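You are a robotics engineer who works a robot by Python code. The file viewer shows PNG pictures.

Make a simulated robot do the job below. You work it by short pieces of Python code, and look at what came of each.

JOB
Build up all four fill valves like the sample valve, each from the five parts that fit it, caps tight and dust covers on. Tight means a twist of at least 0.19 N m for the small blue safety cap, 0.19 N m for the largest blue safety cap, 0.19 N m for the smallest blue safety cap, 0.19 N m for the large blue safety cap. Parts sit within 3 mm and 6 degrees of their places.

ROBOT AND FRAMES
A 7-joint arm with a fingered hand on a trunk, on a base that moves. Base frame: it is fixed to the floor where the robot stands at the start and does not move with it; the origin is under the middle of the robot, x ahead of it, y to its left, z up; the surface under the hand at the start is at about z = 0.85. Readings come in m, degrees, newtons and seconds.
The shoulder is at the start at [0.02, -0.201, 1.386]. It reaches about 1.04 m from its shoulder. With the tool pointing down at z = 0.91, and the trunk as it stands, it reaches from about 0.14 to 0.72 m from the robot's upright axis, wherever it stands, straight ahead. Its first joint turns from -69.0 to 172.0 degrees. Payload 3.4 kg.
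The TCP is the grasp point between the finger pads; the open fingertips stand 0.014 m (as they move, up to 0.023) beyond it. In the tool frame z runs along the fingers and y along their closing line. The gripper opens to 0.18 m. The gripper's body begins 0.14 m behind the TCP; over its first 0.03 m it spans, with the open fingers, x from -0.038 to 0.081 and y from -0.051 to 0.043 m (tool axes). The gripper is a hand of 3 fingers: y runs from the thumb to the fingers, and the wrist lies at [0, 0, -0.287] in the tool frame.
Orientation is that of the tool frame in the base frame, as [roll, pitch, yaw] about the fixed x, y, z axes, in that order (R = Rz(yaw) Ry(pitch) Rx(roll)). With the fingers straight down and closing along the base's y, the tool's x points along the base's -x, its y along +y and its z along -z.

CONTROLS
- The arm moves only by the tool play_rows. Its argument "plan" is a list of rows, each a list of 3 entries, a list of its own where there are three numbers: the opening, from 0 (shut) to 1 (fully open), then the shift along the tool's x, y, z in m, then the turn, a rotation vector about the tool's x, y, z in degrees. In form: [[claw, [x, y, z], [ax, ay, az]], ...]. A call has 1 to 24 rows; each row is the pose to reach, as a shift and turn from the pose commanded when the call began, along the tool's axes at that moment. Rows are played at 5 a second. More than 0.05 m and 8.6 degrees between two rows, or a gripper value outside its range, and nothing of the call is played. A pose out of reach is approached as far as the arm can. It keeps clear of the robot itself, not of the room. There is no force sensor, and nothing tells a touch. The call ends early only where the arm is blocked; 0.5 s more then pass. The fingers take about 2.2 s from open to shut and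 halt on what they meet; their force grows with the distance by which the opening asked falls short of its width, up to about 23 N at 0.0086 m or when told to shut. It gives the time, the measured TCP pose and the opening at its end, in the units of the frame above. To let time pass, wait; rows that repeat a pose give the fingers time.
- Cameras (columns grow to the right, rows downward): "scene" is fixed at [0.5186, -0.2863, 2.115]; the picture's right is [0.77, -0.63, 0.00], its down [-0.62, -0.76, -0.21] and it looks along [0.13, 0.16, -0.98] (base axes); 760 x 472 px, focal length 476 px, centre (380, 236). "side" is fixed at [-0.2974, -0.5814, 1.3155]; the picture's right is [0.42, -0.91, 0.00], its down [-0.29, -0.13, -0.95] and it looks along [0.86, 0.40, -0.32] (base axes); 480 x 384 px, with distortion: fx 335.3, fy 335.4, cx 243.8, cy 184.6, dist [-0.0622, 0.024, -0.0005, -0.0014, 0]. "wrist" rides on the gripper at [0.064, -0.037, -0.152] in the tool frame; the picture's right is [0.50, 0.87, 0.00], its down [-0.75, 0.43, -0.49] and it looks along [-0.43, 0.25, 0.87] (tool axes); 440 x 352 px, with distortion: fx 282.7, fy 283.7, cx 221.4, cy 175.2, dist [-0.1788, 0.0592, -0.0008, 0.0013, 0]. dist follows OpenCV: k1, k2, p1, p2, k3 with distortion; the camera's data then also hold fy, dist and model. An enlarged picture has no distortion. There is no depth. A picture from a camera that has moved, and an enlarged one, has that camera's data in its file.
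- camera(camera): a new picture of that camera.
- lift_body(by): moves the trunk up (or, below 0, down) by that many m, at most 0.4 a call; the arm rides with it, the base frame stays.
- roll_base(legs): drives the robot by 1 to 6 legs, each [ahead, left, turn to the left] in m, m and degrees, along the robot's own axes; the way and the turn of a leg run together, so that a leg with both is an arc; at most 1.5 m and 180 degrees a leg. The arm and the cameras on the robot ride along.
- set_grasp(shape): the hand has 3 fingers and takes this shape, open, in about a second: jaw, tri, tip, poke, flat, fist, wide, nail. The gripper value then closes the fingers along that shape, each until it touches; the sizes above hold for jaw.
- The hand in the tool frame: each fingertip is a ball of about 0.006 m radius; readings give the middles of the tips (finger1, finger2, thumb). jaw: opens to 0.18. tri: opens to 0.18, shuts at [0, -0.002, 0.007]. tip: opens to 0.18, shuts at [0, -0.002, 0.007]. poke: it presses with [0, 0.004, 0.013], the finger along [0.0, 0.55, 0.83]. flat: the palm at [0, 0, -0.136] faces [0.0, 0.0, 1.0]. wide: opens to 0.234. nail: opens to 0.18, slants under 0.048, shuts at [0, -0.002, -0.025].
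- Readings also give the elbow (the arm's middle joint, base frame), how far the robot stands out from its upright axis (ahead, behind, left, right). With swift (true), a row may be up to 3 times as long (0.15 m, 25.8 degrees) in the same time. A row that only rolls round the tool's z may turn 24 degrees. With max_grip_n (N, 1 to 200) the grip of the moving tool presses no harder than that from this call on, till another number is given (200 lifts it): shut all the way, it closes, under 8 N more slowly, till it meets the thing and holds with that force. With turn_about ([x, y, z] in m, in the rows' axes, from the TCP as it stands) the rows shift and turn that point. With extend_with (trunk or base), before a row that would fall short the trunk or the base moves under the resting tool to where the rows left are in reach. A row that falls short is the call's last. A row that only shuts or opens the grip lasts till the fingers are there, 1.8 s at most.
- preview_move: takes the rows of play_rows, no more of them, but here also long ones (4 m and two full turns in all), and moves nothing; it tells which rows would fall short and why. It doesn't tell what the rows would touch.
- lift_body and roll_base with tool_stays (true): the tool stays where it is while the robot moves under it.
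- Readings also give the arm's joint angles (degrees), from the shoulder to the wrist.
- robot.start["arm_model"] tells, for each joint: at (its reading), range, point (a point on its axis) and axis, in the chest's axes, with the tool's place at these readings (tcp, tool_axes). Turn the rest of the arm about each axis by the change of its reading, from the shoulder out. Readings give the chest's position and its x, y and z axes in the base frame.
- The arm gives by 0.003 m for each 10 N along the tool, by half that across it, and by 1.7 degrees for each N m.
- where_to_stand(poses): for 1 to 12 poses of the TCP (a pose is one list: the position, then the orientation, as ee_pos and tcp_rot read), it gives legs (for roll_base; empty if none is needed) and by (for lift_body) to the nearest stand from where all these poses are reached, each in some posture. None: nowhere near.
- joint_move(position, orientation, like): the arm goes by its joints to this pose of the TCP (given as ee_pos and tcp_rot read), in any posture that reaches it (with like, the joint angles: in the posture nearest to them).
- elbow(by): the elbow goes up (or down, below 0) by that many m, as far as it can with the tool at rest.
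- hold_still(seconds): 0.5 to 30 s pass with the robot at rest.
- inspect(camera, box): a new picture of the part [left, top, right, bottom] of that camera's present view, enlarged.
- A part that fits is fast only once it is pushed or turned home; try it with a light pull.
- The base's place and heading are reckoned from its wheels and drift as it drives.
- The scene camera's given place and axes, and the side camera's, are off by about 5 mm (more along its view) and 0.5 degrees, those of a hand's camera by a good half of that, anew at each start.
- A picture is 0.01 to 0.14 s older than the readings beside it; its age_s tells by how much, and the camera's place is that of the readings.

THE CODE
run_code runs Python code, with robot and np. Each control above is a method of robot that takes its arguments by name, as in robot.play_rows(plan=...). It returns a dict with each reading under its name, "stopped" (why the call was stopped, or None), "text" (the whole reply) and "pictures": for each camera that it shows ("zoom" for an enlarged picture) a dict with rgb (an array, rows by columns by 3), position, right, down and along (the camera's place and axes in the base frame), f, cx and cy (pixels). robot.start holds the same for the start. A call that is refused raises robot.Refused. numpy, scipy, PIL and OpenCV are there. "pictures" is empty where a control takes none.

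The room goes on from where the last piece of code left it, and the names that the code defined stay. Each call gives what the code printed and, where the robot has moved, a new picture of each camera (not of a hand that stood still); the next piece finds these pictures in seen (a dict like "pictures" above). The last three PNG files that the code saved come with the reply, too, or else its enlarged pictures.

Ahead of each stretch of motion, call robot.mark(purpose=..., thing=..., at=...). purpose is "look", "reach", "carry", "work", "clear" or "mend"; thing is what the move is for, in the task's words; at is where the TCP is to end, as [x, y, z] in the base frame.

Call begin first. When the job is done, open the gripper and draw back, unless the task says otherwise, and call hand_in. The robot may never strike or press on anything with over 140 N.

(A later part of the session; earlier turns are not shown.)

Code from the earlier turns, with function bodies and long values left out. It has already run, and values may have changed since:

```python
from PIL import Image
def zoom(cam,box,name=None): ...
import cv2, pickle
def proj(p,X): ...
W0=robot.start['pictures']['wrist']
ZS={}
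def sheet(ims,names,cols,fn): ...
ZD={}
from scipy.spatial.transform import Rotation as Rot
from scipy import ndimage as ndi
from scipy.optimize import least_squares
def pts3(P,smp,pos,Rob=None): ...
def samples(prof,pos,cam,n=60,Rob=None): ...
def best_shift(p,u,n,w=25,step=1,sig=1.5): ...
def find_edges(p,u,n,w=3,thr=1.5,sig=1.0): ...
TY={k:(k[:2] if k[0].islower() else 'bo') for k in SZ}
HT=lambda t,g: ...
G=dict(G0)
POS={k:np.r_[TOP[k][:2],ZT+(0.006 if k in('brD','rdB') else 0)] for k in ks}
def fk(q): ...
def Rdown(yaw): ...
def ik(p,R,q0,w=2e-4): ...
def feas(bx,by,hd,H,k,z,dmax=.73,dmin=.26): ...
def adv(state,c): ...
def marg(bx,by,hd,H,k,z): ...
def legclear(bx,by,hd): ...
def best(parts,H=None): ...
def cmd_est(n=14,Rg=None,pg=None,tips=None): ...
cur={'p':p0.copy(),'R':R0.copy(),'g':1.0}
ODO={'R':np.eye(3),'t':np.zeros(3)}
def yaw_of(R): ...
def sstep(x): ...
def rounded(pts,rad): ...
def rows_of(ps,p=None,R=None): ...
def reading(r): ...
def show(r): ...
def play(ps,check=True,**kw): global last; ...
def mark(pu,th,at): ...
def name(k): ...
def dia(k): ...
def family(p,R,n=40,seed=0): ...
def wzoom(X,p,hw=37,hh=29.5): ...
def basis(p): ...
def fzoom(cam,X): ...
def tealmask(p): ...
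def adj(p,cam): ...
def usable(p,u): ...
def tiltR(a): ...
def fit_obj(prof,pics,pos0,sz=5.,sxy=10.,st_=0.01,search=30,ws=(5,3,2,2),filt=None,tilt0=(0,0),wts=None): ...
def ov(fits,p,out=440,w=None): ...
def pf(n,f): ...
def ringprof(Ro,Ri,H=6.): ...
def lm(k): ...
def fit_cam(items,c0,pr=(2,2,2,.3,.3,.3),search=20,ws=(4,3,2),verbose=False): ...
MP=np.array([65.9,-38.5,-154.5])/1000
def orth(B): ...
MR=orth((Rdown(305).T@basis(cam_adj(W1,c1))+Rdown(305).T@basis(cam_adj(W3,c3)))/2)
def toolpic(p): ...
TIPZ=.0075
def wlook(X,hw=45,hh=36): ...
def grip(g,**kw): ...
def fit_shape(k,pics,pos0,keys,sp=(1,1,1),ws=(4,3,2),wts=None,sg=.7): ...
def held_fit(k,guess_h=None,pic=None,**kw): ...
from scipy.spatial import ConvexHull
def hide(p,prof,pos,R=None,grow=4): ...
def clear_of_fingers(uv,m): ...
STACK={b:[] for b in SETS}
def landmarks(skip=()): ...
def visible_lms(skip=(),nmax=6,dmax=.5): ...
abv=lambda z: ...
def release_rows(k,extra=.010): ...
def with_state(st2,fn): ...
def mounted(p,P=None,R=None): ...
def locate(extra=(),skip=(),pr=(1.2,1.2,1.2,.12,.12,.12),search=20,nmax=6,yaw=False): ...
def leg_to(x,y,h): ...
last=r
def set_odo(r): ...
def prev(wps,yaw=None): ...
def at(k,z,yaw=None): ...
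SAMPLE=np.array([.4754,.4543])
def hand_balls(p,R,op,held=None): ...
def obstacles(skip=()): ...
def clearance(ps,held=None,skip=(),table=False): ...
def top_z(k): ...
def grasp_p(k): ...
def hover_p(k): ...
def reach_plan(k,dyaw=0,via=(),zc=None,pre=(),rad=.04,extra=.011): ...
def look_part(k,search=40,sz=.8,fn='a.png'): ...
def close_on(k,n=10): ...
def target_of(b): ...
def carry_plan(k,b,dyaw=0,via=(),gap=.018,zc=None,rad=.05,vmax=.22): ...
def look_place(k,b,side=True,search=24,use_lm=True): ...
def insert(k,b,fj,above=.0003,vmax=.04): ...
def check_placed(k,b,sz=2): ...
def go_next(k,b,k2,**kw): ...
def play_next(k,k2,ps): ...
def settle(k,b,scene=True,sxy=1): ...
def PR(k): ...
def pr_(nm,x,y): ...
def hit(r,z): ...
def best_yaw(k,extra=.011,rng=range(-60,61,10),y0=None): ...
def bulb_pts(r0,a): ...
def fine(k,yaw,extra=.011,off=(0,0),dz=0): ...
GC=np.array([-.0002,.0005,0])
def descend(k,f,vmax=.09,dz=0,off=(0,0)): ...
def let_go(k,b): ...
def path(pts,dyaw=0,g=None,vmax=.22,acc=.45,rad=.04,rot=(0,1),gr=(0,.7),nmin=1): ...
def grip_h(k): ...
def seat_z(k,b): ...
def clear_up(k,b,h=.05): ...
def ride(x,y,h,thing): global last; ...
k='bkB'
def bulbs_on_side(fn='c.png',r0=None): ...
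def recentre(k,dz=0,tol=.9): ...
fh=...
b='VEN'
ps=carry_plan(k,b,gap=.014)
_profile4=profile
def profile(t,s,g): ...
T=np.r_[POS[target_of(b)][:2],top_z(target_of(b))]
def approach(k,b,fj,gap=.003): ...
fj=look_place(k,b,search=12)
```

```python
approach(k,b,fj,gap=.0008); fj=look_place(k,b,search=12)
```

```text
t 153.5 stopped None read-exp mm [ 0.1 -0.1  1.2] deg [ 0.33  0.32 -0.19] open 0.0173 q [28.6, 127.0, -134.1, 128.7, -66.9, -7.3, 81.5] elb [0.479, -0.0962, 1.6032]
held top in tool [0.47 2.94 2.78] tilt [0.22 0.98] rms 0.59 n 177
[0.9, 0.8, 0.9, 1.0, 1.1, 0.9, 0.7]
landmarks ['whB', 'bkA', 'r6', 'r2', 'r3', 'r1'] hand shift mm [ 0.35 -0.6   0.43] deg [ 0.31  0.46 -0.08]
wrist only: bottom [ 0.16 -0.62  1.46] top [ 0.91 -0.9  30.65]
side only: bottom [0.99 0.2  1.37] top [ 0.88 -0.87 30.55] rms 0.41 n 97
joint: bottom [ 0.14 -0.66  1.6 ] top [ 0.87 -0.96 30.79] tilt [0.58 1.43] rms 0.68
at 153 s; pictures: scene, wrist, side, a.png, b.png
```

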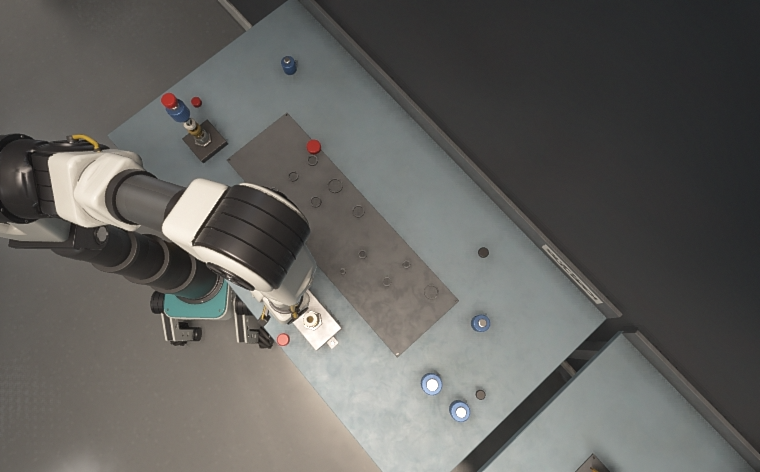

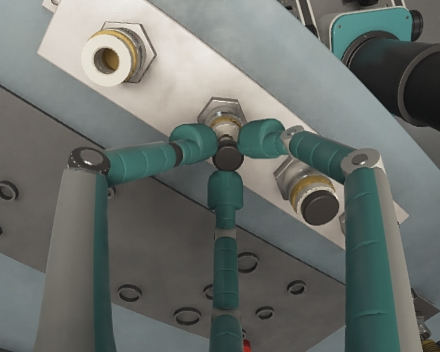

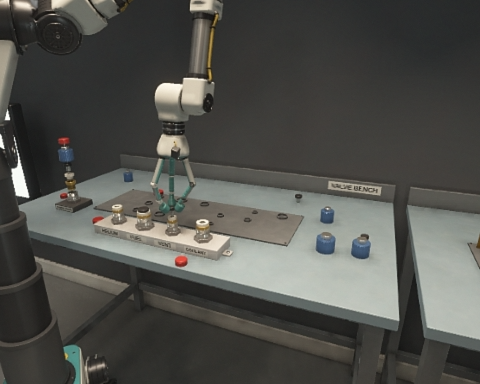

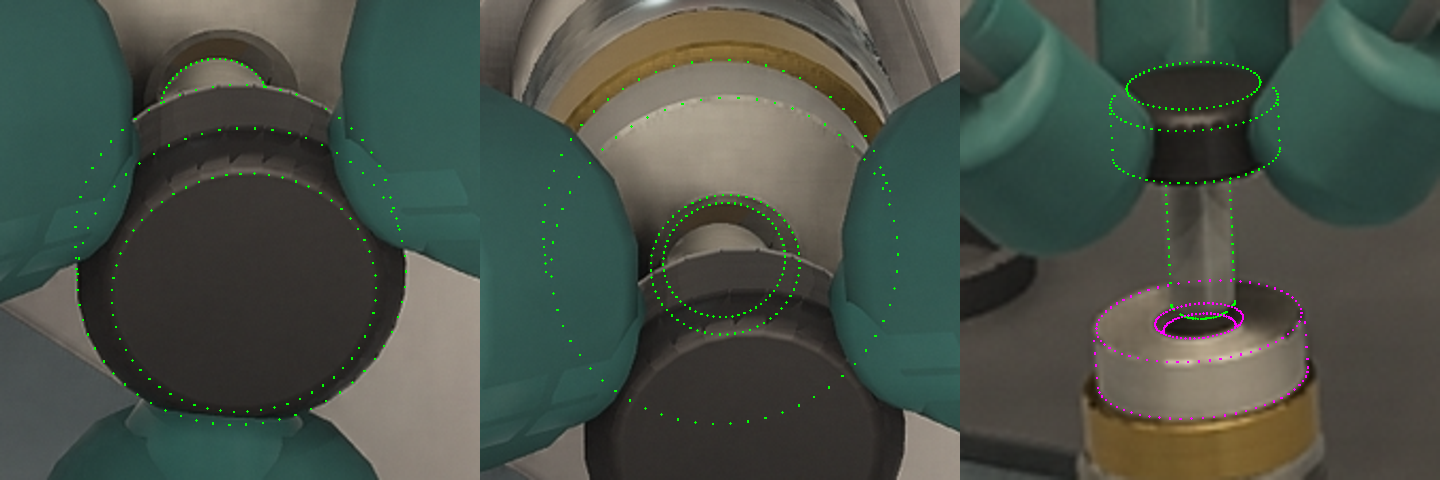

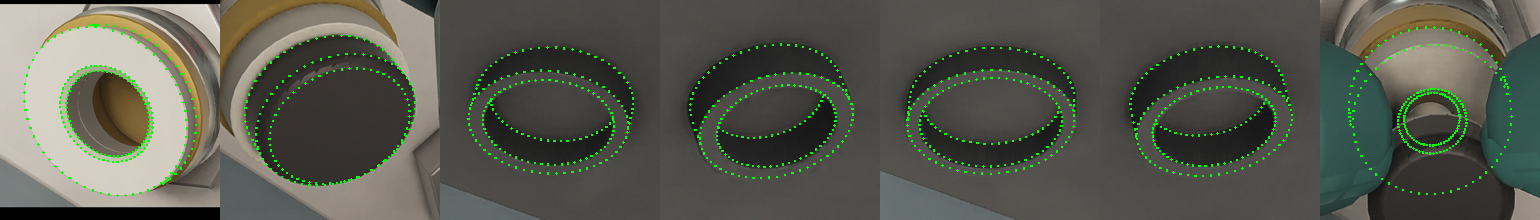

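```python
fj['pos']=fj['pos']+[-.0002,.0004,-.0003]; fj['top']=fj['top']+[-.0002,.0004,-.0003]
e=insert(k,b,fj,above=.0010,vmax=.03)
print(last['text'])
```

```text
insert by [ -0.16   0.35 -20.31]
t 154.8 stopped None read-exp mm [-1.  -0.1  1.1] deg [ 0.33  0.32 -0.25] open 0.0166 q [28.0, 121.8, -135.3, 127.1, -64.5, -11.5, 81.1] elb [0.499, -0.0917, 1.58]
in place, side view: off seat mm [ 0.02 -0.02  0.53] rms 0.65 n 42
clock: 154.8
ee_pos: [0.4149, -0.0345, 0.9452]
tcp_rot: [176.6, -2.6, -168.9]
opening: 0.0166
shape: jaw
fingertips: [[0.0126, 0.0073, 0.0071], [-0.0123, 0.0083, 0.0057], [-0.0001, -0.0118, 0.0069]]
joint angles: [28.0, 121.8, -135.3, 127.1, -64.5, -11.5, 81.1]
elbow: [0.499, -0.0917, 1.58]
joints allow a turn about the tool's z of: [140.0, -280.0]
trunk travel left (down, up): [-0.534, 0.008]
robot x, y, heading: [0.1326, 0.3112, 51.6]
stands out: [0.288, 0.293, 0.271, 0.625]
chest position: [0.1403, 0.3067, 1.4278]
chest axes: [[0.6253, 0.7804, 0.0009], [-0.7803, 0.6253, 0.006], [0.0041, -0.0045, 1.0]]
at 155 s; pictures: scene, wrist, side, c.png
```

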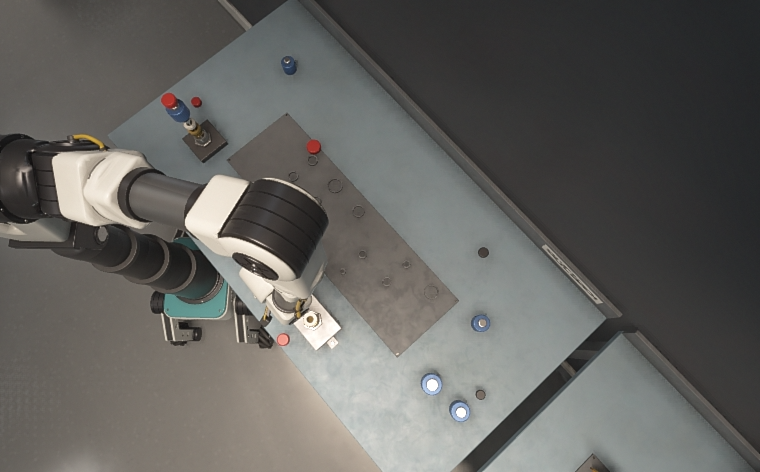

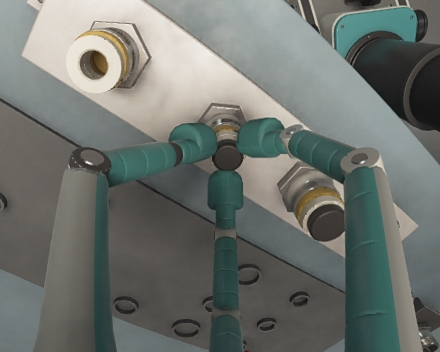

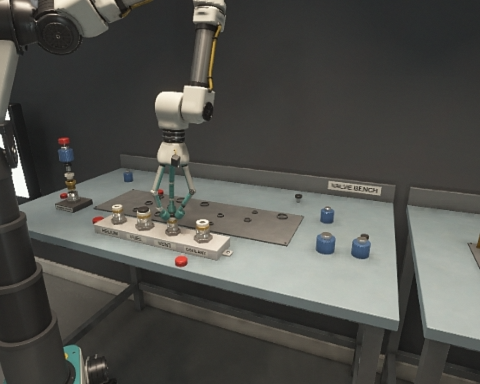

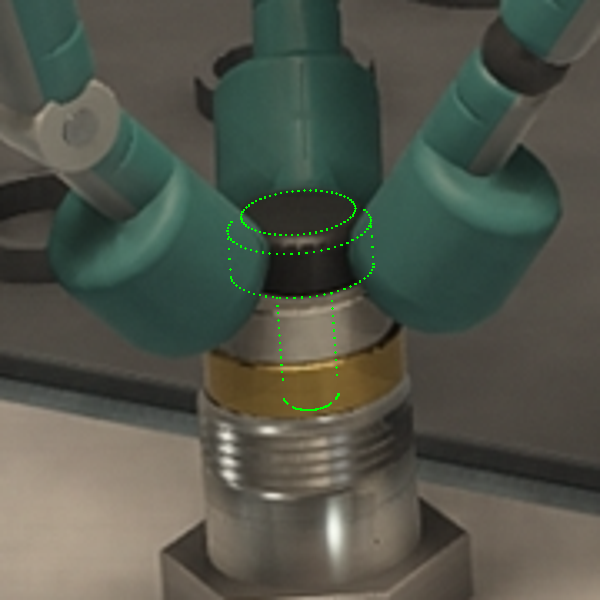

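```python
TILT=np.zeros(3)
ps=go_next(k,b,'blA',dyaw=120,extra=.012); play_next(k,'blA',ps); f=look_part('blA'); settle(k,b)
```

```text
23 rows; clear blA 19 FUE 24 COO 26 | own stack VEN -1 blA 19 FUE 24
Traceback (most recent call last):
  File "code70", line 2, in <module>
    ps=go_next(k,b,'blA',dyaw=120,extra=.012); play_next(k,'blA',ps); f=look_part('blA'); settle(k,b)
                                               ~~~~~~~~~^^^^^^^^^^^^
  File "code41", line 29, in play_next
    if 'every row is in reach' not in pv: raise RuntimeError(pv['text'])
                                          ^^^^^^^^^^^^^^^^^^^^^^^^^^^^^^
RuntimeError: would fall short: row 21, 22, 23 (row 21: joint 1, 2 at its end (1 is at the shoulder); short by 0.009 m and 1.0 degrees; another posture of the arm reaches the last pose; with extend_with the robot looks for a place from which the rows are in reach)
fingertips at the last pose, as now bent (base frame): [[0.796, 0.492, 0.922], [0.779, 0.51, 0.923], [0.802, 0.514, 0.922]]
at 155 s; pictures: scene, wrist, side
```

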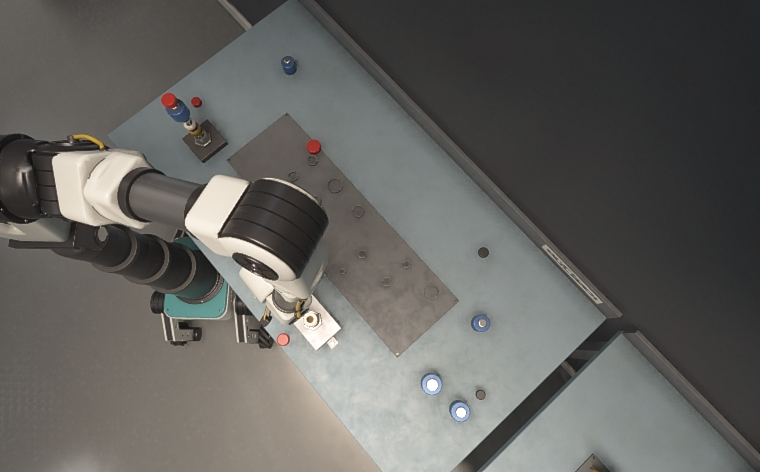

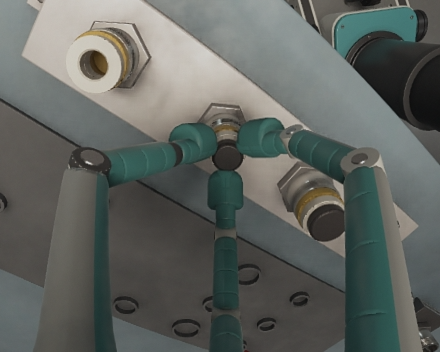

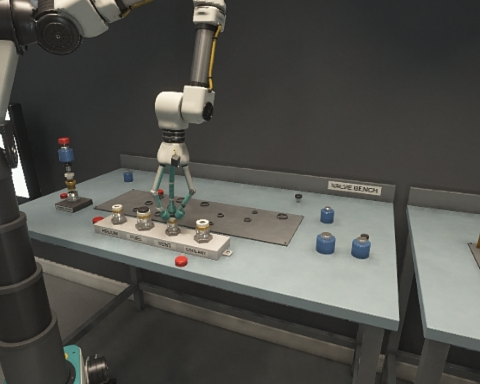

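```python
def chest(r=None):
    r=r or last; return ODO['R']@np.array(r['chest position'])+ODO['t'],ODO['R']@orth(np.array(r['chest axes']).T)
def ikw(p,yaw,q0):
    c,A=chest(); q,e,P=ik(A.T@(np.array(p)-c),A.T@Rdown(yaw),q0); return q,e,P@A.T+c
def jpath(q0,q1,n=9):
    c,A=chest()
    for t in np.linspace(0,1,n):
        x,R,P,_=fk(np.array(q0)+(q1-np.array(q0))*t); x=A@x+c; R=A@R; P=P@A.T+c
        print(x.round(3),R[:,2].round(2),'elbow',P[3].round(2),'to sample',np.hypot(*(x[:2]-SAMPLE)).round(2),np.hypot(*(P[5][:2]-SAMPLE)).round(2))
q0,e,P=ikw(cur['p']+[0,0,.06],190,last['joint angles']); print(q0.round(0),e)
hvb=np.r_[POS['blA'][:2],1.0]
q1,e,P=ikw(hvb,310,[66,45,-82,65,-103,76,20]); print(q1.round(0),e); jpath(q0,q1)
```

```text
[  19.  131. -129.  134.  -68.  -13.   83.] 3.7929769089640315e-06
[ 69.  58. -79.  73. -98.  80.  24.] 6.44382604221781e-08
[ 0.41  -0.041  1.004] [-0.  0. -1.] elbow [ 0.48 -0.07  1.64] to sample 0.5 0.5
[ 0.429 -0.004  0.949] [-0.11  0.08 -0.99] elbow [ 0.5  -0.09  1.58] to sample 0.46 0.48
[0.466 0.039 0.902] [-0.18  0.11 -0.98] elbow [ 0.53 -0.1   1.52] to sample 0.41 0.45
[0.519 0.095 0.866] [-0.21  0.1  -0.97] elbow [ 0.56 -0.08  1.47] to sample 0.36 0.4
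[0.584 0.163 0.847] [-0.2   0.08 -0.98] elbow [ 0.59 -0.05  1.42] to sample 0.31 0.35
[0.652 0.243 0.85 ] [-0.16  0.05 -0.99] elbow [ 0.62 -0.01  1.38] to sample 0.28 0.32
[0.716 0.329 0.878] [-0.1   0.03 -0.99] elbow [0.65 0.04 1.36] to sample 0.27 0.3
[0.766 0.415 0.93 ] [-0.04  0.01 -1.  ] elbow [0.67 0.1  1.35] to sample 0.29 0.31
[0.797 0.493 1.   ] [-0. -0. -1.] elbow [0.68 0.16 1.35] to sample 0.32 0.32
at 155 s; pictures: none, as the robot has not moved
```

```python
pre=release_rows('bkB',.013)[0]
def pv_of(ps):
    idx=np.unique(np.linspace(0,len(ps)-1,min(24,len(ps))).round().astype(int))
    return robot.preview_move(plan=rows_of([ps[i] for i in idx]))['text'].split('\nfingertips')[0][:150]
for dy in (120,0):
  for via in ([],[(.60,.05)],[(.68,.05)],[(.75,.05)],[(.50,.18)],[(.55,.25)]):
    for zc in (.975,):
        ps=reach_plan('blA',pre=pre,dyaw=dy,via=via,extra=.012,zc=zc,rad=.04); g_=(grasp_p('blA'),ps[-1][1],ps[-1][2])
        print(dy,via,zc,len(ps),pv_of(ps+[g_]))
```

```text
120 [] 0.975 23 would fall short: row 21, 22, 23, 24 (row 21: joint 1, 2 at its end (1 is at the shoulder); short by 0.009 m and 1.0 degrees; another posture of the a
120 [(0.6, 0.05)] 0.975 23 would fall short: row 21, 22, 23, 24 (row 21: joint 1, 2 at its end (1 is at the shoulder); short by 0.007 m and 1.0 degrees; another posture of the a
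120 [(0.68, 0.05)] 0.975 23 every row is in reach
120 [(0.75, 0.05)] 0.975 23 every row is in reach
120 [(0.5, 0.18)] 0.975 23 would fall short: row 21, 22, 23, 24 (row 21: joint 1, 2 at its end (1 is at the shoulder); short by 0.009 m and 1.0 degrees; another posture of the a
120 [(0.55, 0.25)] 0.975 23 would fall short: row 21, 22, 23, 24 (row 21: joint 1, 2 at its end (1 is at the shoulder); short by 0.009 m and 1.0 degrees; another posture of the a
0 [] 0.975 20 would fall short: row 19, 20, 21 (row 19: joint 1, 2 at its end (1 is at the shoulder); short by 0.024 m and 0.0 degrees; another posture of the arm r
0 [(0.6, 0.05)] 0.975 21 would fall short: row 20, 21, 22 (row 20: joint 1, 2 at its end (1 is at the shoulder); short by 0.025 m and 0.0 degrees; another posture of the arm r
0 [(0.68, 0.05)] 0.975 22 would fall short: row 21, 22, 23 (row 21: joint 1, 2 at its end (1 is at the shoulder); short by 0.025 m and 0.0 degrees; another posture of the arm r
0 [(0.75, 0.05)] 0.975 23 every row is in reach
0 [(0.5, 0.18)] 0.975 20 would fall short: row 19, 20, 21 (row 19: joint 1, 2 at its end (1 is at the shoulder); short by 0.024 m and 0.0 degrees; another posture of the arm r
0 [(0.55, 0.25)] 0.975 20 would fall short: row 19, 20, 21 (row 19: joint 1, 2 at its end (1 is at the shoulder); short by 0.017 m and 0.0 degrees; another posture of the arm r
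at 155 s; pictures: scene, wrist, side
```

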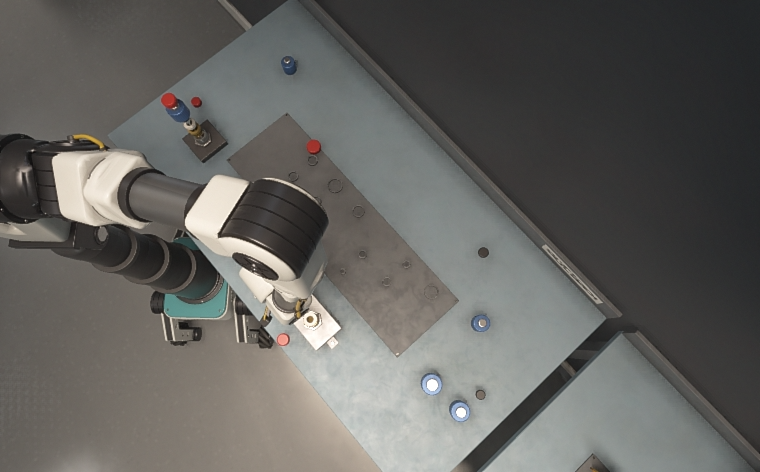

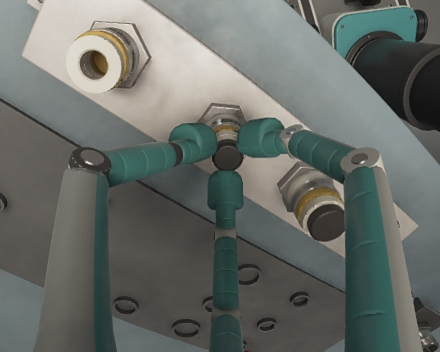

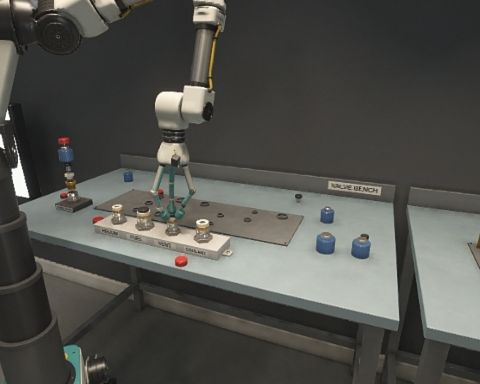

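```python
ps=reach_plan('blA',pre=pre,dyaw=120,via=[(.78,.03)],extra=.012,zc=.985,rad=[.025,.09,.04]); print(len(ps),pv_of(ps+[(grasp_p('blA'),ps[-1][1],ps[-1][2])]))
print([((p-cur['p'])*1000).round(0).tolist() for p,R,g in ps[:5]])
play_next(k,'blA',ps); settle(k,b)
k='blA'; cur['dR']=np.eye(3)
pw=wlook(POS[k]+[0,0,.035],60,48); f=fit_obj(PR(k),[pw],POS[k],sz=.8,search=40); print((f['pos']-POS[k])*1000,f['rms']); ov([f],pw,800).save('a.png')
```

```text
24 every row is in reach
[[0.0, 0.0, 0.0], [0.0, 0.0, 8.0], [7.0, 1.0, 31.0], [44.0, 8.0, 41.0], [86.0, 16.0, 41.0]]
t 156.0 stopped None read-exp mm [-1.2 -0.2  1.1] deg [ 0.33  0.32 -0.25] open 0.0328 q [27.9, 121.8, -135.3, 127.1, -64.5, -11.6, 81.1] elb [0.5017, -0.0925, 1.5799]
t 162.0 stopped None read-exp mm [ 0.4 -0.2  1.3] deg [ 0.06 -0.08 -0.44] open 0.0503 q [52.5, 53.9, -60.7, 70.1, -109.5, 80.7, 22.6] elb [0.6653, 0.1807, 1.2883]
bkB sits: top - body axis mm [ 0.13 -0.92] top z 940.51 dz 0.11 tilt [ 2.  -0.1] rms 0.50
[-2.03438799  0.9487821  -0.24445242] 0.6314362539217495
at 162 s; pictures: scene, wrist, side, c.png, a.png
```

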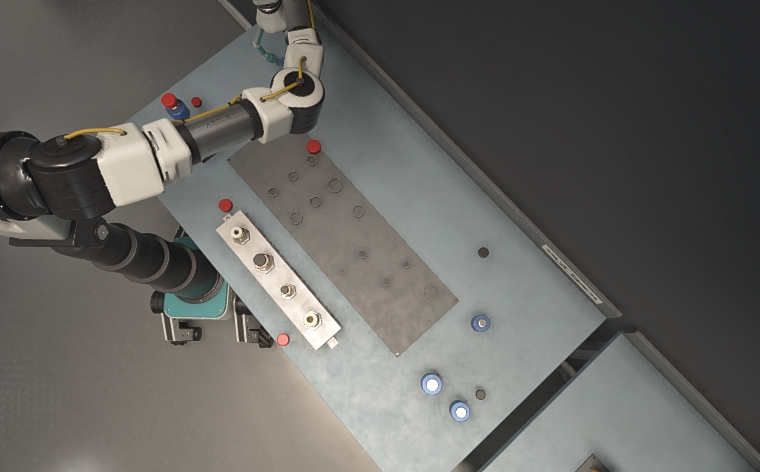

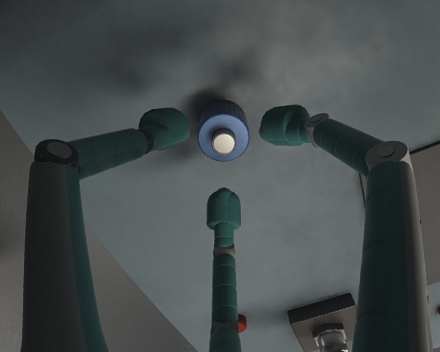

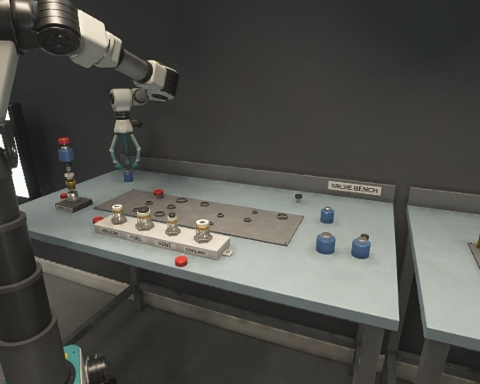

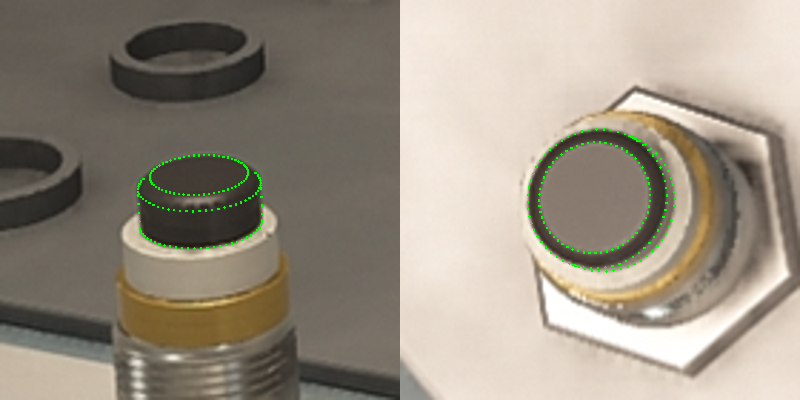

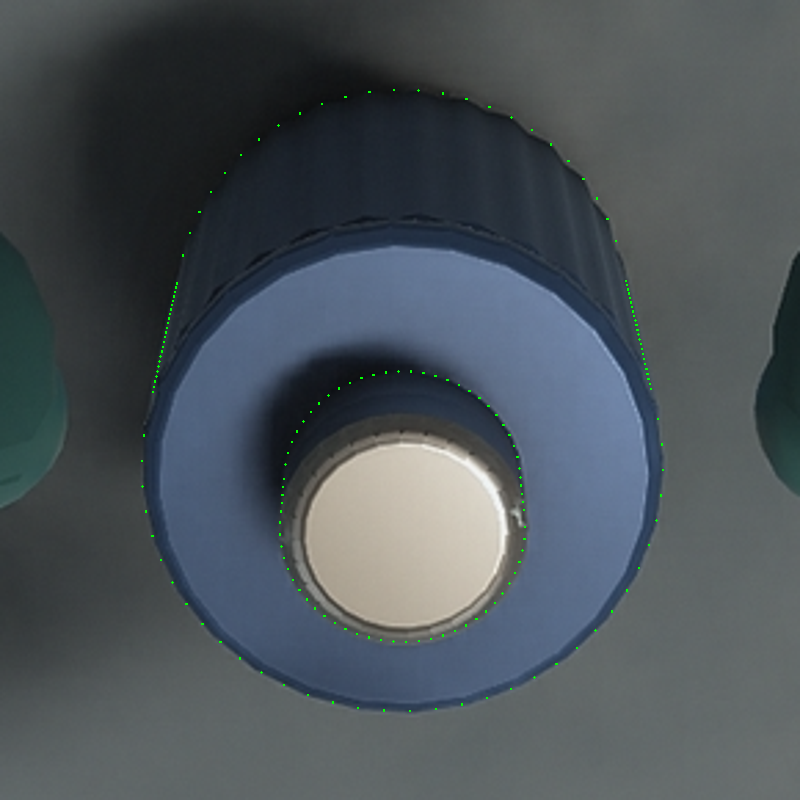

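```python
_profile5=profile
G.update(blCn=1.55,blC=1.25)
def profile(t,s,g):
    if t=='bl':
        d=2.0*s; R,H,Rn,Hn,C,Cn=g['blR']+d,g['blH'],g['blRn']+d,g['blHn'],g['blC'],g['blCn']
        P=[(0,0),(R,0),(R,H-C),(R-C,H),(Rn,H),(Rn,H+Hn-Cn),(Rn-Cn,H+Hn),(0,H+Hn)]
        return P,[1,-2,3,-5,6],[(1,2),(4,5)]
    return _profile5(t,s,g)
pics=[pw,adj(ZD['blA'],'side'),adj(ZS['blA'],'scene')]
gg,fs=fit_shape(k,pics,np.array([f['pos'],POS[k],POS[k]]),['blC','blCn','blHn','blRn','blH'],sp=np.array([(1,1,.5),(.2,.2,.1),(.2,.2,.1)]),sg=.3)
G.update(gg)
sheet([ov([f_],p,450) for f_,p in zip(fs,pics)],['']*3,3,'c.png')
f=fit_obj(PR(k),[pw],POS[k],sz=.6,search=40); print((f['pos']-POS[k])*1000,f['rms'])
try: f=descend(k,f)
except RuntimeError as ex: print(ex)
pw=wlook(POS[k]+[0,0,.035],60,48); f=fit_obj(PR(k),[pw],POS[k],sz=.8,search=40); print('tool',cur['R'].T@(f['top']-cur['p'])*1000); ov([f],pw,700).save('a.png')
```

```text
{'blC': 1.23, 'blCn': 1.56, 'blHn': 9.84, 'blRn': 8.71, 'blH': 38.81} [[-0.28, -0.02, -0.64], [-0.01, 0.01, 0.0], [0.04, 0.13, 0.01]] rms 0.5344215450913538
[-2.3202181   0.94405048 -0.9018668 ] 0.6582619109343149
clear blA 6.1 table 12.9 mat 108.5 splash 115.8
t 163.5 stopped None read-exp mm [-2.7  0.8 -0.2] deg [ 0.   -0.   -0.34] open 0.0503 q [49.7, 51.1, -61.5, 65.4, -110.6, 76.1, 20.9] elb [0.6545, 0.1911, 1.266]
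at the grasp: seen - expected [ 0.55 -0.11 -0.01] rms 0.74 n 338
tool [  0.22219304   0.18190299 -17.07957287]
at 163 s; pictures: scene, wrist, side, c.png, a.png
```

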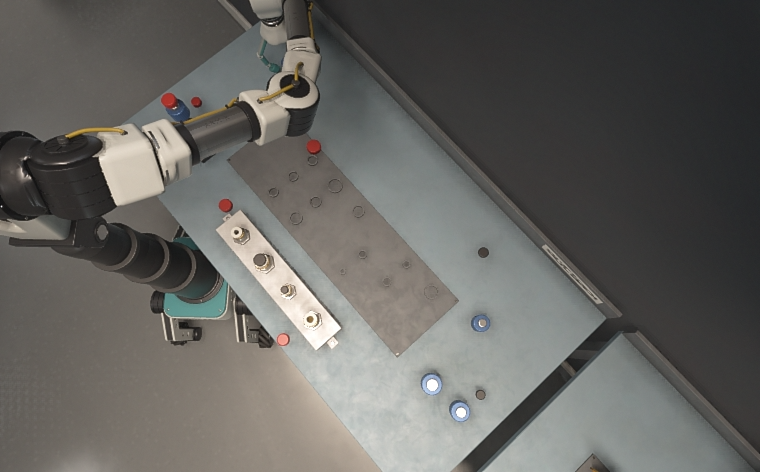

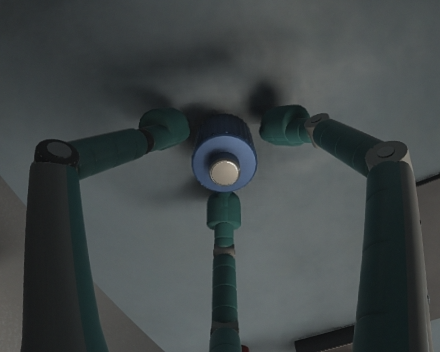

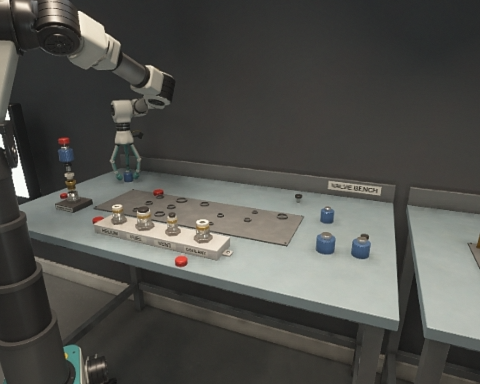

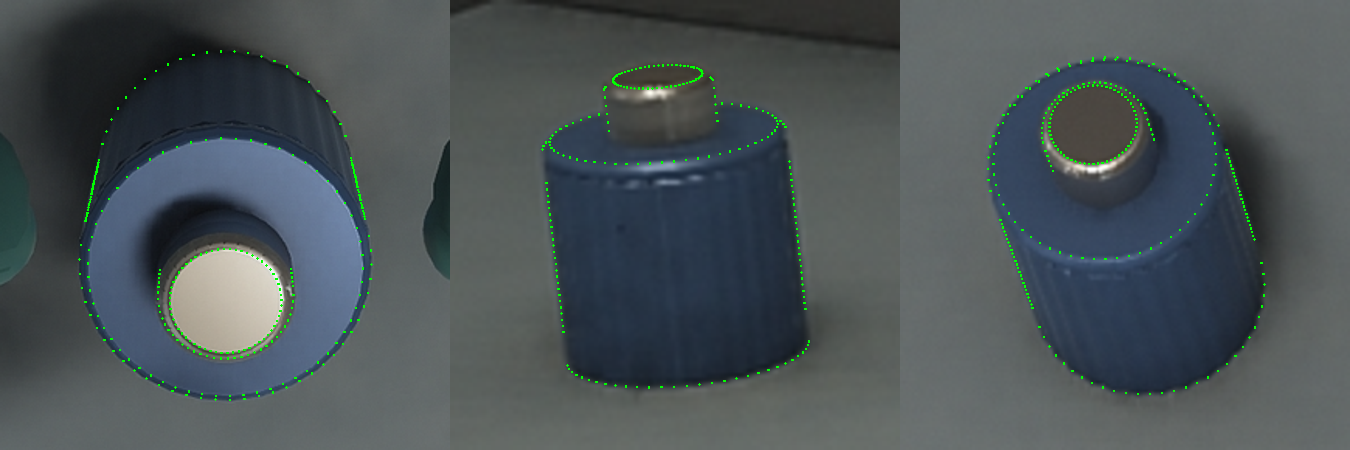

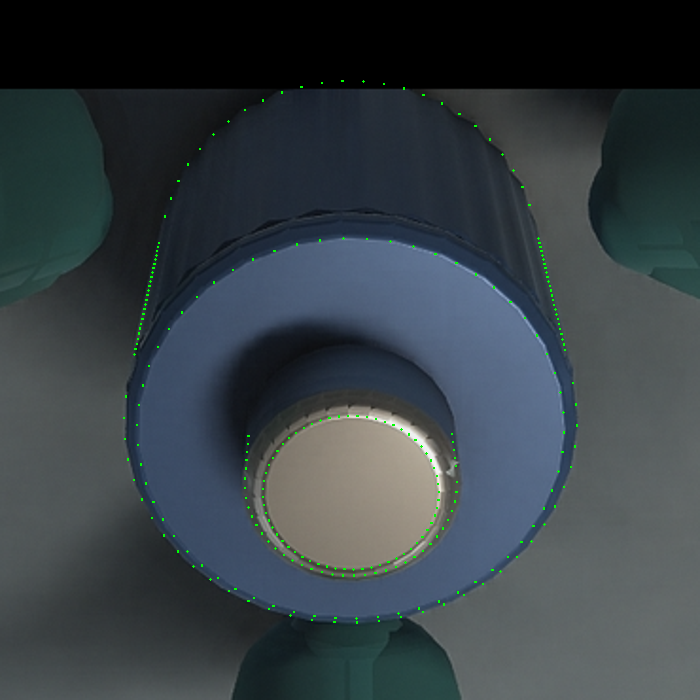

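```python
close_on(k,12); b='VEN'
for end in (425,445,460):
    ps=carry_plan(k,b,dyaw=end-310,gap=.012,via=[(.62,.08)])
    pl=[ps[i] for i in np.linspace(0,len(ps)-1,14).round().astype(int)]; p_=ps[-1][0]-[0,0,.045]
    pl+=[(p_,Rdown(end-a),0) for a in (0,80,160,240,300,330,360)]
    print(end,robot.preview_move(plan=rows_of(pl))['text'].split('\nfingertips')[0][:170])
```

```text
t 164.8 stopped None read-exp mm [-2.5  0.8 -0.5] deg [ 0.06 -0.08 -0.44] open 0.0347 q [49.7, 51.1, -61.5, 65.4, -110.6, 76.0, 21.0] elb [0.6545, 0.1911, 1.266]
tips [[0.0214, 0.0114, 0.0075], [-0.0184, 0.0115, 0.0076], [-0.0002, -0.0229, 0.0069]]
23 rows; clear VEN 12 FUE 50 COO 51
425 every row is in reach
27 rows; clear VEN 12 FUE 53 COO 54
445 every row is in reach
30 rows; clear VEN 12 FUE 48 COO 59
460 every row is in reach
at 165 s; pictures: scene, wrist, side
```

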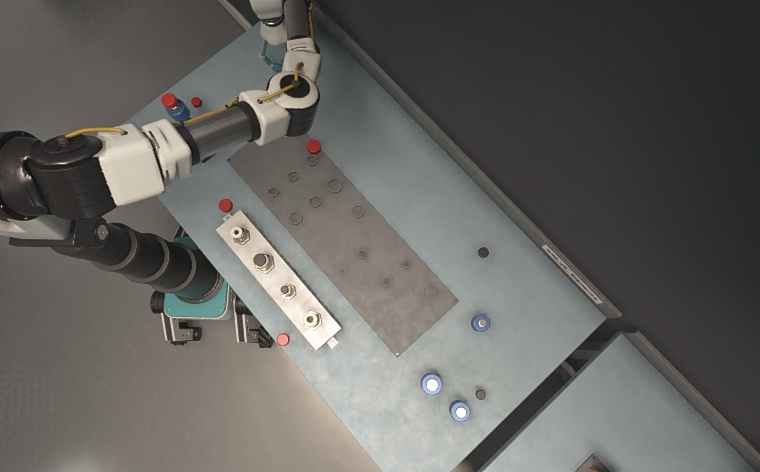

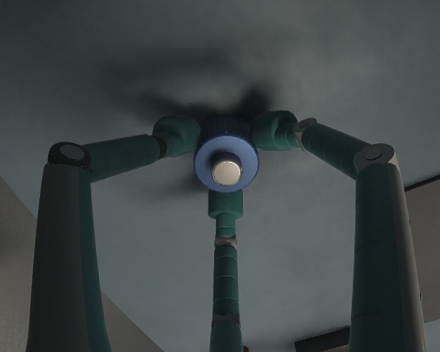

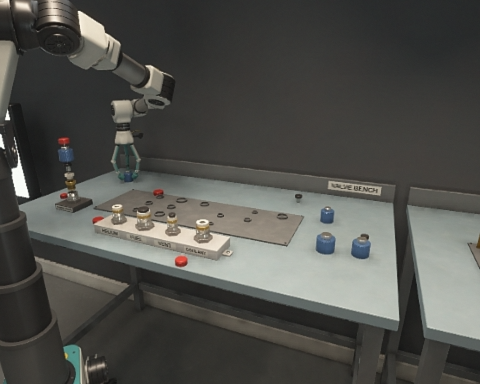

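```python
def look_cap(k,b,search=24):
    t=target_of(b); cur['dR']=np.eye(3); T=np.r_[POS[b][:2],top_z(t)] if TY[k]=='bl' else np.r_[POS[t][:2],top_z(t)]
    Hh=HT(TY[k],G); P0=cur['p']+cur['R']@GC-[0,0,TIPZ+grip_h(k)]
    big=72 if TY[k]=='bl' else 48
    pk=wlook(P0+[0,0,Hh*.6],big,big*.8)
    fh=fit_obj(PR(k),[pk],P0,sz=1.5,sxy=2,st_=1.5,search=20); tool=cur['R'].T@(fh['top']-cur['p'])
    print('held top in tool',(tool*1000).round(2),'bottom',(cur['R'].T@(fh['pos']-cur['p'])*1000).round(2),'rms %.2f n %d'%(fh['rms'],fh['n']))
    ims=locate(skip=[t],pr=(2.5,2.5,1.5,.25,.25,.15),search=search)
    pk=mounted(pk); Rw=cur['dR']@cur['R']; P1=cur['p']+Rw@tool-[0,0,Hh]
    zd=adj(fzoom('side',P1+[0,0,Hh/3]),'side')
    f1=fit_obj(PR(k),[pk],P1,sz=1.5,sxy=2,st_=1.5,search=0)
    print('wrist only: bottom',((f1['pos']-T)*1000).round(2),'top',((f1['top']-T)*1000).round(2))
    f2=fit_obj(PR(k),[zd],P1,sz=1.5,sxy=.7,st_=1.5,search=6)
    print('side only: bottom',((f2['pos']-T)*1000).round(2),'top',((f2['top']-T)*1000).round(2),'rms %.2f n %d'%(f2['rms'],f2['n']))
    fj=fit_obj(PR(k),[pk,zd],P1,sz=1.5,sxy=2,st_=1.5,search=0)
    print('joint: bottom',((fj['pos']-T)*1000).round(2),'top',((fj['top']-T)*1000).round(2),'tilt',fj['tilt'].round(2),'rms %.2f'%fj['rms'],'bottom z %.2f'%(fj['pos'][2]*1000))
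    ft=dict(prof=PR(t),pos=POS[t],R=np.eye(3))
    sheet([ov([fj],pk,600),ov([fj,ft],zd,600)],['']*2,2,'a.png')
    if ims: sheet(ims,['']*len(ims),7,'b.png')
    return fj
ps=carry_plan(k,b,dyaw=115,gap=.012,via=[(.56,.08)]); mark('carry',name(k),ps[-1][0]); play(ps); fj=look_cap(k,b); print(last['text'])
```

```text
23 rows; clear VEN 12 FUE 44 COO 51
t 170.1 stopped None read-exp mm [-4.5 -0.8 -0.9] deg [-0.1   0.27 -0.44] open 0.0349 q [36.5, 135.7, -123.1, 136.5, -133.4, 15.6, -83.7] elb [0.4232, -0.1092, 1.624]
held top in tool [  0.38   0.84 -17.35] bottom [ 0.51  0.9  31.3 ] rms 0.59 n 277
no landmarks
wrist only: bottom [ 0.79 -0.44 12.19] top [ 0.69 -0.54 60.85]
side only: bottom [-2.65 -0.09 12.96] top [-2.71 -0.12 61.62] rms 0.58 n 203
joint: bottom [ 0.92 -0.27 12.19] top [ 0.65 -0.55 60.84] tilt [ 0.32 -0.32] rms 0.71 bottom z 952.70
clock: 170.1
ee_pos: [0.4089, -0.0317, 0.9831]
tcp_rot: [-179.8, 0.2, 65.9]
opening: 0.0349
shape: jaw
fingertips: [[0.0201, 0.0119, 0.0066], [-0.0203, 0.0112, 0.007], [-0.0002, -0.0229, 0.0069]]
joint angles: [36.5, 135.7, -123.1, 136.5, -133.4, 15.6, -83.7]
elbow: [0.4232, -0.1092, 1.624]
joints allow a turn about the tool's z of: [290.0, -120.0]
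trunk travel left (down, up): [-0.534, 0.008]
robot x, y, heading: [0.1325, 0.3111, 51.6]
stands out: [0.288, 0.293, 0.271, 0.578]
chest position: [0.139, 0.3066, 1.4271]
chest axes: [[0.6254, 0.7803, 0.001], [-0.7803, 0.6254, 0.0055], [0.0037, -0.0043, 1.0]]
at 170 s; pictures: scene, wrist, side, a.png
```

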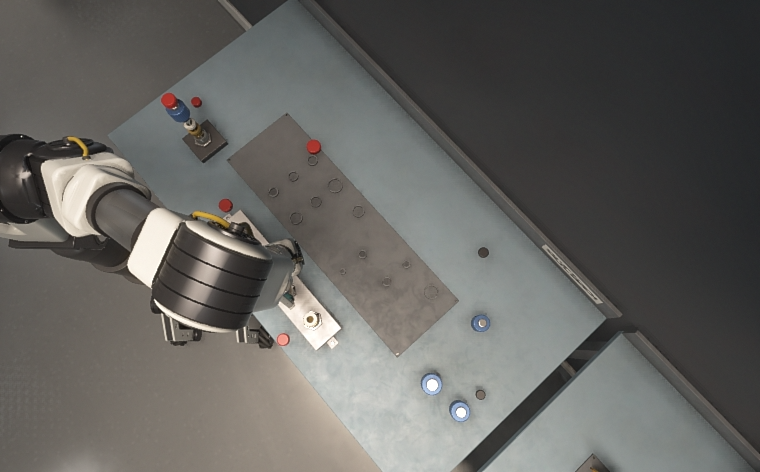

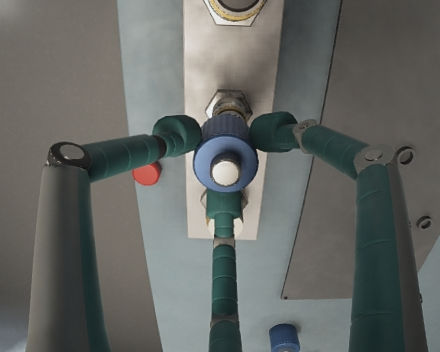

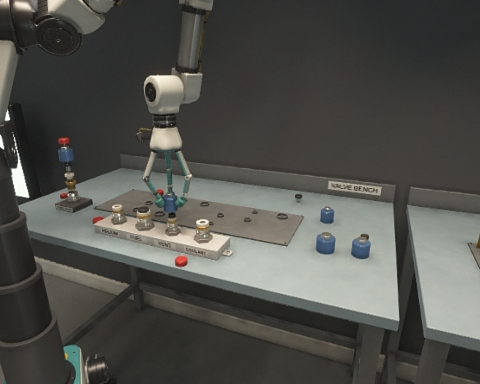

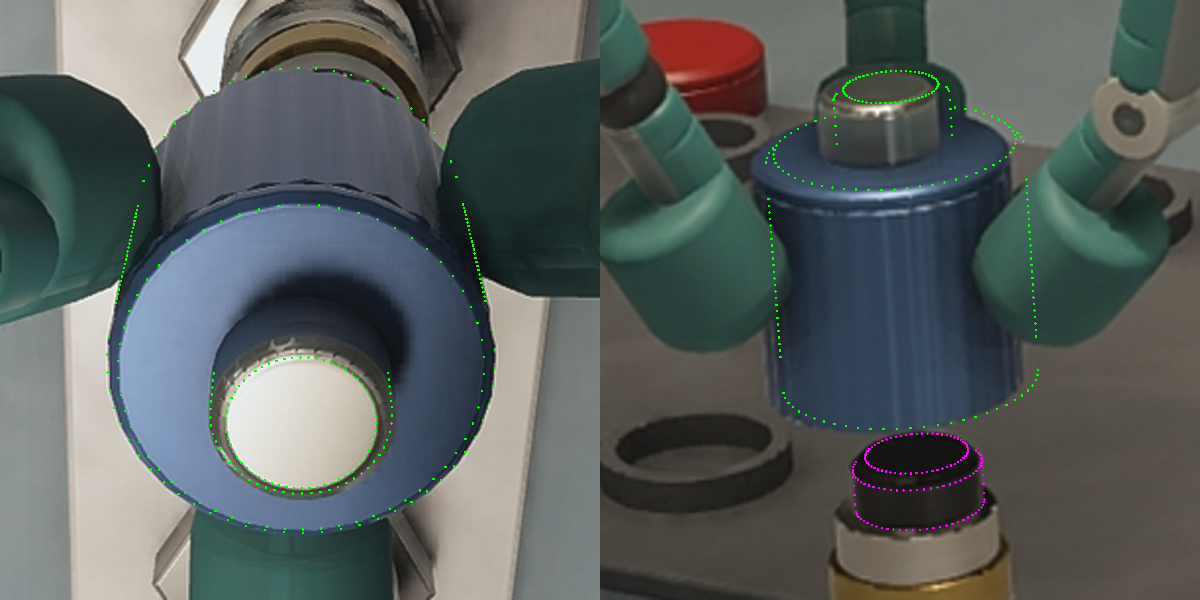

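```python
def finger_mask(p,op=None):
    """p: a wrist picture; marks where the fingers are"""
    op=last['opening'] if op is None else op; q=dict(p); q['position']=MP; q['right'],q['down'],q['along']=MR.T
    m=np.zeros(p['rgb'].shape[:2],np.uint8); r0=op/2+.006
    sph=Rot.random(150,random_state=1).apply([0,0,1.])
    for a in (30,150,270):
        e=np.array([np.cos(np.radians(a)),np.sin(np.radians(a)),0]); z=np.array([0,0,1.])
        J=[(e*(r0+.010)+z*-.004,.009),(e*(r0+.024)+z*-.021,.0105),(e*(r0+.036)+z*-.070,.0125),(e*(.6*(r0+.036)+.008)+z*-.100,.0125),(e*.028+z*-.122,.0125)]
        sets=[np.r_[A+sph*ra,B+sph*rb] for (A,ra),(B,rb) in zip(J,J[1:])]+[bulb_pts(r0,a)]
        for X in sets:
            X=X[((X-MP)@MR[:,2])>.012]
            if len(X)<4: continue
            qq=dict(q); qq['dist']=None if p.get('dist') is None else p['dist']
            c=(X-MP)@MR; X=X[np.hypot(c[:,0],c[:,1])/c[:,2]<(1.15 if qq['dist'] is not None else 4)]
            if len(X)<4: continue
            u=proj(qq,X); cv2.fillPoly(m,[np.clip(u[ConvexHull(u).vertices],-2e4,2e4).round().astype(np.int32)],1)
    return m>0
Wn=robot.camera(camera='wrist')['pictures']['wrist']; m=finger_mask(Wn); I=Wn['rgb'].copy(); I[m^ndi.binary_erosion(m)]=[255,0,0]
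Image.fromarray(I).resize((880,704)).save('c.png')
def all_lms(skip=(),held=None,nmax=7):
    W=mounted(W0); out=[]; Wm=dict(W); Wm['_teal']=finger_mask(W0)
    if held: Wm=hide(Wm,*held,grow=1)
    for a,(prof,X) in landmarks(skip).items():
        T=X+[0,0,max(z for r,z in prof[0])/1000]; d=np.linalg.norm(T-W['position'])
        if np.dot(T-W['position'],W['along'])/d<.68 or d>.55: continue
        S,u,n=samples(prof,X,W,n=40); ok=usable(Wm,u)
        if ok.mean()>.3: out.append((d/np.sqrt(ok.mean()),a,prof,X,T,u[ok].mean(0),np.abs(u[ok]-u[ok].mean(0)).max()))
    out.sort(key=lambda x:x[0]); return out[:nmax]
def solve_hand(k=None,fh=None,extra=(),skip=(),pr=(3,3,1.5,.25,.25,.15),search=40,side=True):
    """hand pose (and the held part's pose in the hand) from all pictures at once"""
    cur['dR']=np.eye(3); p0_,R0_=cur['p'].copy(),cur['R'].copy()
    held=(fh['prof'],fh['pos'],fh['R']) if fh else None
    L=all_lms(skip,held); items=[]
    for _,a,prof,X,T,uv,ext in L:
        hw=float(np.clip(ext*1.25+8,37,70)); u=min(max(uv[0],hw),440-hw); v=min(max(uv[1],hw*.8),352-hw*.8)
        p=mounted(zoom('wrist',[int(u-hw),int(v-hw*.8),int(u+hw),int(v+hw*.8)])); p['_teal']=p['_teal']|finger_mask(p)
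        if held: p=hide(p,*held)
        items.append((p,prof,X))
    for p,prof,X in extra:
        p=mounted(p); items.append((hide(p,*held) if held else p,prof,X))
    def pose(x): return p0_+x[:3]/1000,Rot.from_rotvec(np.radians(x[3:6])).as_matrix()@R0_
    def wp(p,x):
        P,R=pose(x); q=dict(p); q['position']=P+R@MP; q['right'],q['down'],q['along']=(R@MR).T; return q
    x=np.zeros(11); prs=np.r_[pr,1.5,1.5,1.5,1.5,1.5]
    if fh:
        pk=fh['pics'][0]; tb=R0_.T@(fh['top']-p0_); Rb=R0_.T@fh['R']; Hh=np.linalg.norm(fh['top']-fh['pos'])
        def part(x):
            P,R=pose(x); Ro=tiltR(x[9:11])@R@Rb; return P+R@(tb+x[6:9]/1000)-Ro@[0,0,Hh],Ro
        zd=adj(fzoom('side',fh['pos']+[0,0,Hh/3]),'side')
    tg=[]
    for p,prof,X in items:
        S,u,n=samples(prof,X,p); ok=usable(p,u); T=X+[0,0,max(z for r,z in prof[0])/1000]
        if ok.sum()>20: tg.append((p,T,proj(p,T)[0]+best_shift(p,u[ok],n[ok],w=int(search*min(1,.2/np.linalg.norm(T-p['position']))),step=2)))
    if fh and side:
        S,u,n=samples(fh['prof'],fh['pos'],zd,Rob=fh['R']); ok=usable(zd,u); ts=proj(zd,fh['top'])[0]+best_shift(zd,u[ok],n[ok],w=14)
    def r0(y):
        y=np.r_[y,np.zeros(5)]; r=[(proj(wp(p,y),T)[0]-t)/2 for p,T,t in tg]+[y[:6]/prs[:6]]
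        if fh and side: P,Ro=part(y); r.append((proj(zd,P+Ro@[0,0,Hh])[0]-ts)/.5)
        return np.concatenate(r)
    x[:6]=least_squares(r0,np.zeros(6),loss='cauchy').x
    for w in (5,3,2):
        ob=[]
        for p,prof,X in items:
            q=wp(p,x); S,u,n=samples(prof,X,q); ok=usable(q,u); S,u,n=S[ok],u[ok],n[ok]
            e,ok,m=find_edges(q,u,n,w); ob.append((p,pts3(prof[0],S[ok],X),e[ok],n[ok],np.minimum(1,m[ok]/6)))
        oh=[]
        if fh:
            P,Ro=part(x)
            for q,isw in [(wp(pk,x),1)]+([(zd,0)] if side else []):
                S,u,n=samples(fh['prof'],P,q,Rob=Ro); ok=usable(q,u); S,u,n=S[ok],u[ok],n[ok]
                e,ok,m=find_edges(q,u,n,w if isw else min(w,3)); oh.append((isw,S[ok],e[ok],n[ok],np.minimum(1,m[ok]/6)))
        def res(y):
            r=[((proj(wp(p,y),Q)-e)*n).sum(1)*m*.3 for p,Q,e,n,m in ob]
            if fh:
                P,Ro=part(y)
                r+=[((proj(wp(pk,y) if isw else zd,pts3(fh['prof'][0],S,P,Ro))-e)*n).sum(1)*m*(.3 if isw else .6) for isw,S,e,n,m in oh]
            return np.concatenate(r+[y/prs])
        x=least_squares(res,x,loss='soft_l1',f_scale=.3).x
    rm=[round(float(np.sqrt(np.mean((((proj(wp(p,x),Q)-e)*n).sum(1))**2))),1) if len(Q) else None for p,Q,e,n,m in ob]
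    print('landmarks',[l[1] for l in L],rm,'hand shift',x[:6].round(2))
    P,R=pose(x); cur['p']=P; cur['dR']=R@cur['R'].T
    ims=[ov([dict(prof=prof,pos=X,R=np.eye(3))],wp(p,x),210) for p,prof,X in items]
    if ims: sheet(ims,['']*len(ims),7,'b.png')
    if fh:
        P,Ro=part(x); ax=Ro[:,2]
        return dict(prof=fh['prof'],pos=P,R=Ro,top=P+Ro@[0,0,Hh],tilt=np.degrees([-ax[1],ax[0]]),pics=[wp(pk,x),zd])
def look_held(k,b,search=40):
    t=target_of(b); cur['dR']=np.eye(3); T=np.r_[POS[b if TY[k]=='bl' else t][:2],top_z(t)]
    Hh=HT(TY[k],G); P0=cur['p']+cur['R']@GC-[0,0,TIPZ+grip_h(k)]
    big=72 if TY[k]=='bl' else 48
    pk=wlook(P0+[0,0,Hh*.6],big,big*.8)
    fh=fit_obj(PR(k),[pk],P0,sz=1.5,sxy=2,st_=1.5,search=24); print('held top in tool',(cur['R'].T@(fh['top']-cur['p'])*1000).round(2),'rms %.2f n %d'%(fh['rms'],fh['n']))
    ex=[]
    if TY[k]=='bl' and fh['pos'][2]>.935:
        br=STACK[b][0]; ex=[(wlook(np.r_[POS[br][:2],top_z(br)],45,36),PR(br),POS[br])]
    elif TY[k]!='bl': ex=[(wlook(T,60 if TY[k]=='rd' else 45,48 if TY[k]=='rd' else 36),PR(t),POS[t])]
    fj=solve_hand(k,fh,extra=ex,skip=[t],search=search)
    print('bottom - target',((fj['pos']-T)*1000).round(2),'top',((fj['top']-T)*1000).round(2),'tilt',fj['tilt'].round(2),'bottom z %.2f'%(fj['pos'][2]*1000))
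    ft=dict(prof=PR(t),pos=POS[t],R=np.eye(3))
    sheet([ov([fj],fj['pics'][0],560),ov([fj,ft] if fj['pos'][2]>T[2]-.002 else [fj],fj['pics'][1],560)],['']*2,2,'a.png')
    return fj
fj=look_held(k,b)
```

```text
held top in tool [  0.38   0.85 -17.34] rms 0.59 n 276
landmarks ['bkA', 'rdD', 'r9', 'r7'] [0.9, 0.7, 0.9, 1.1, 0.9] hand shift [-4.25 -0.67  0.56  0.05  0.17 -0.16]
bottom - target [-3.49 -0.79 13.34] top [-3.57 -0.91 62.  ] tilt [ 0.14 -0.08] bottom z 953.86
at 170 s; pictures: c.png, b.png, a.png
```

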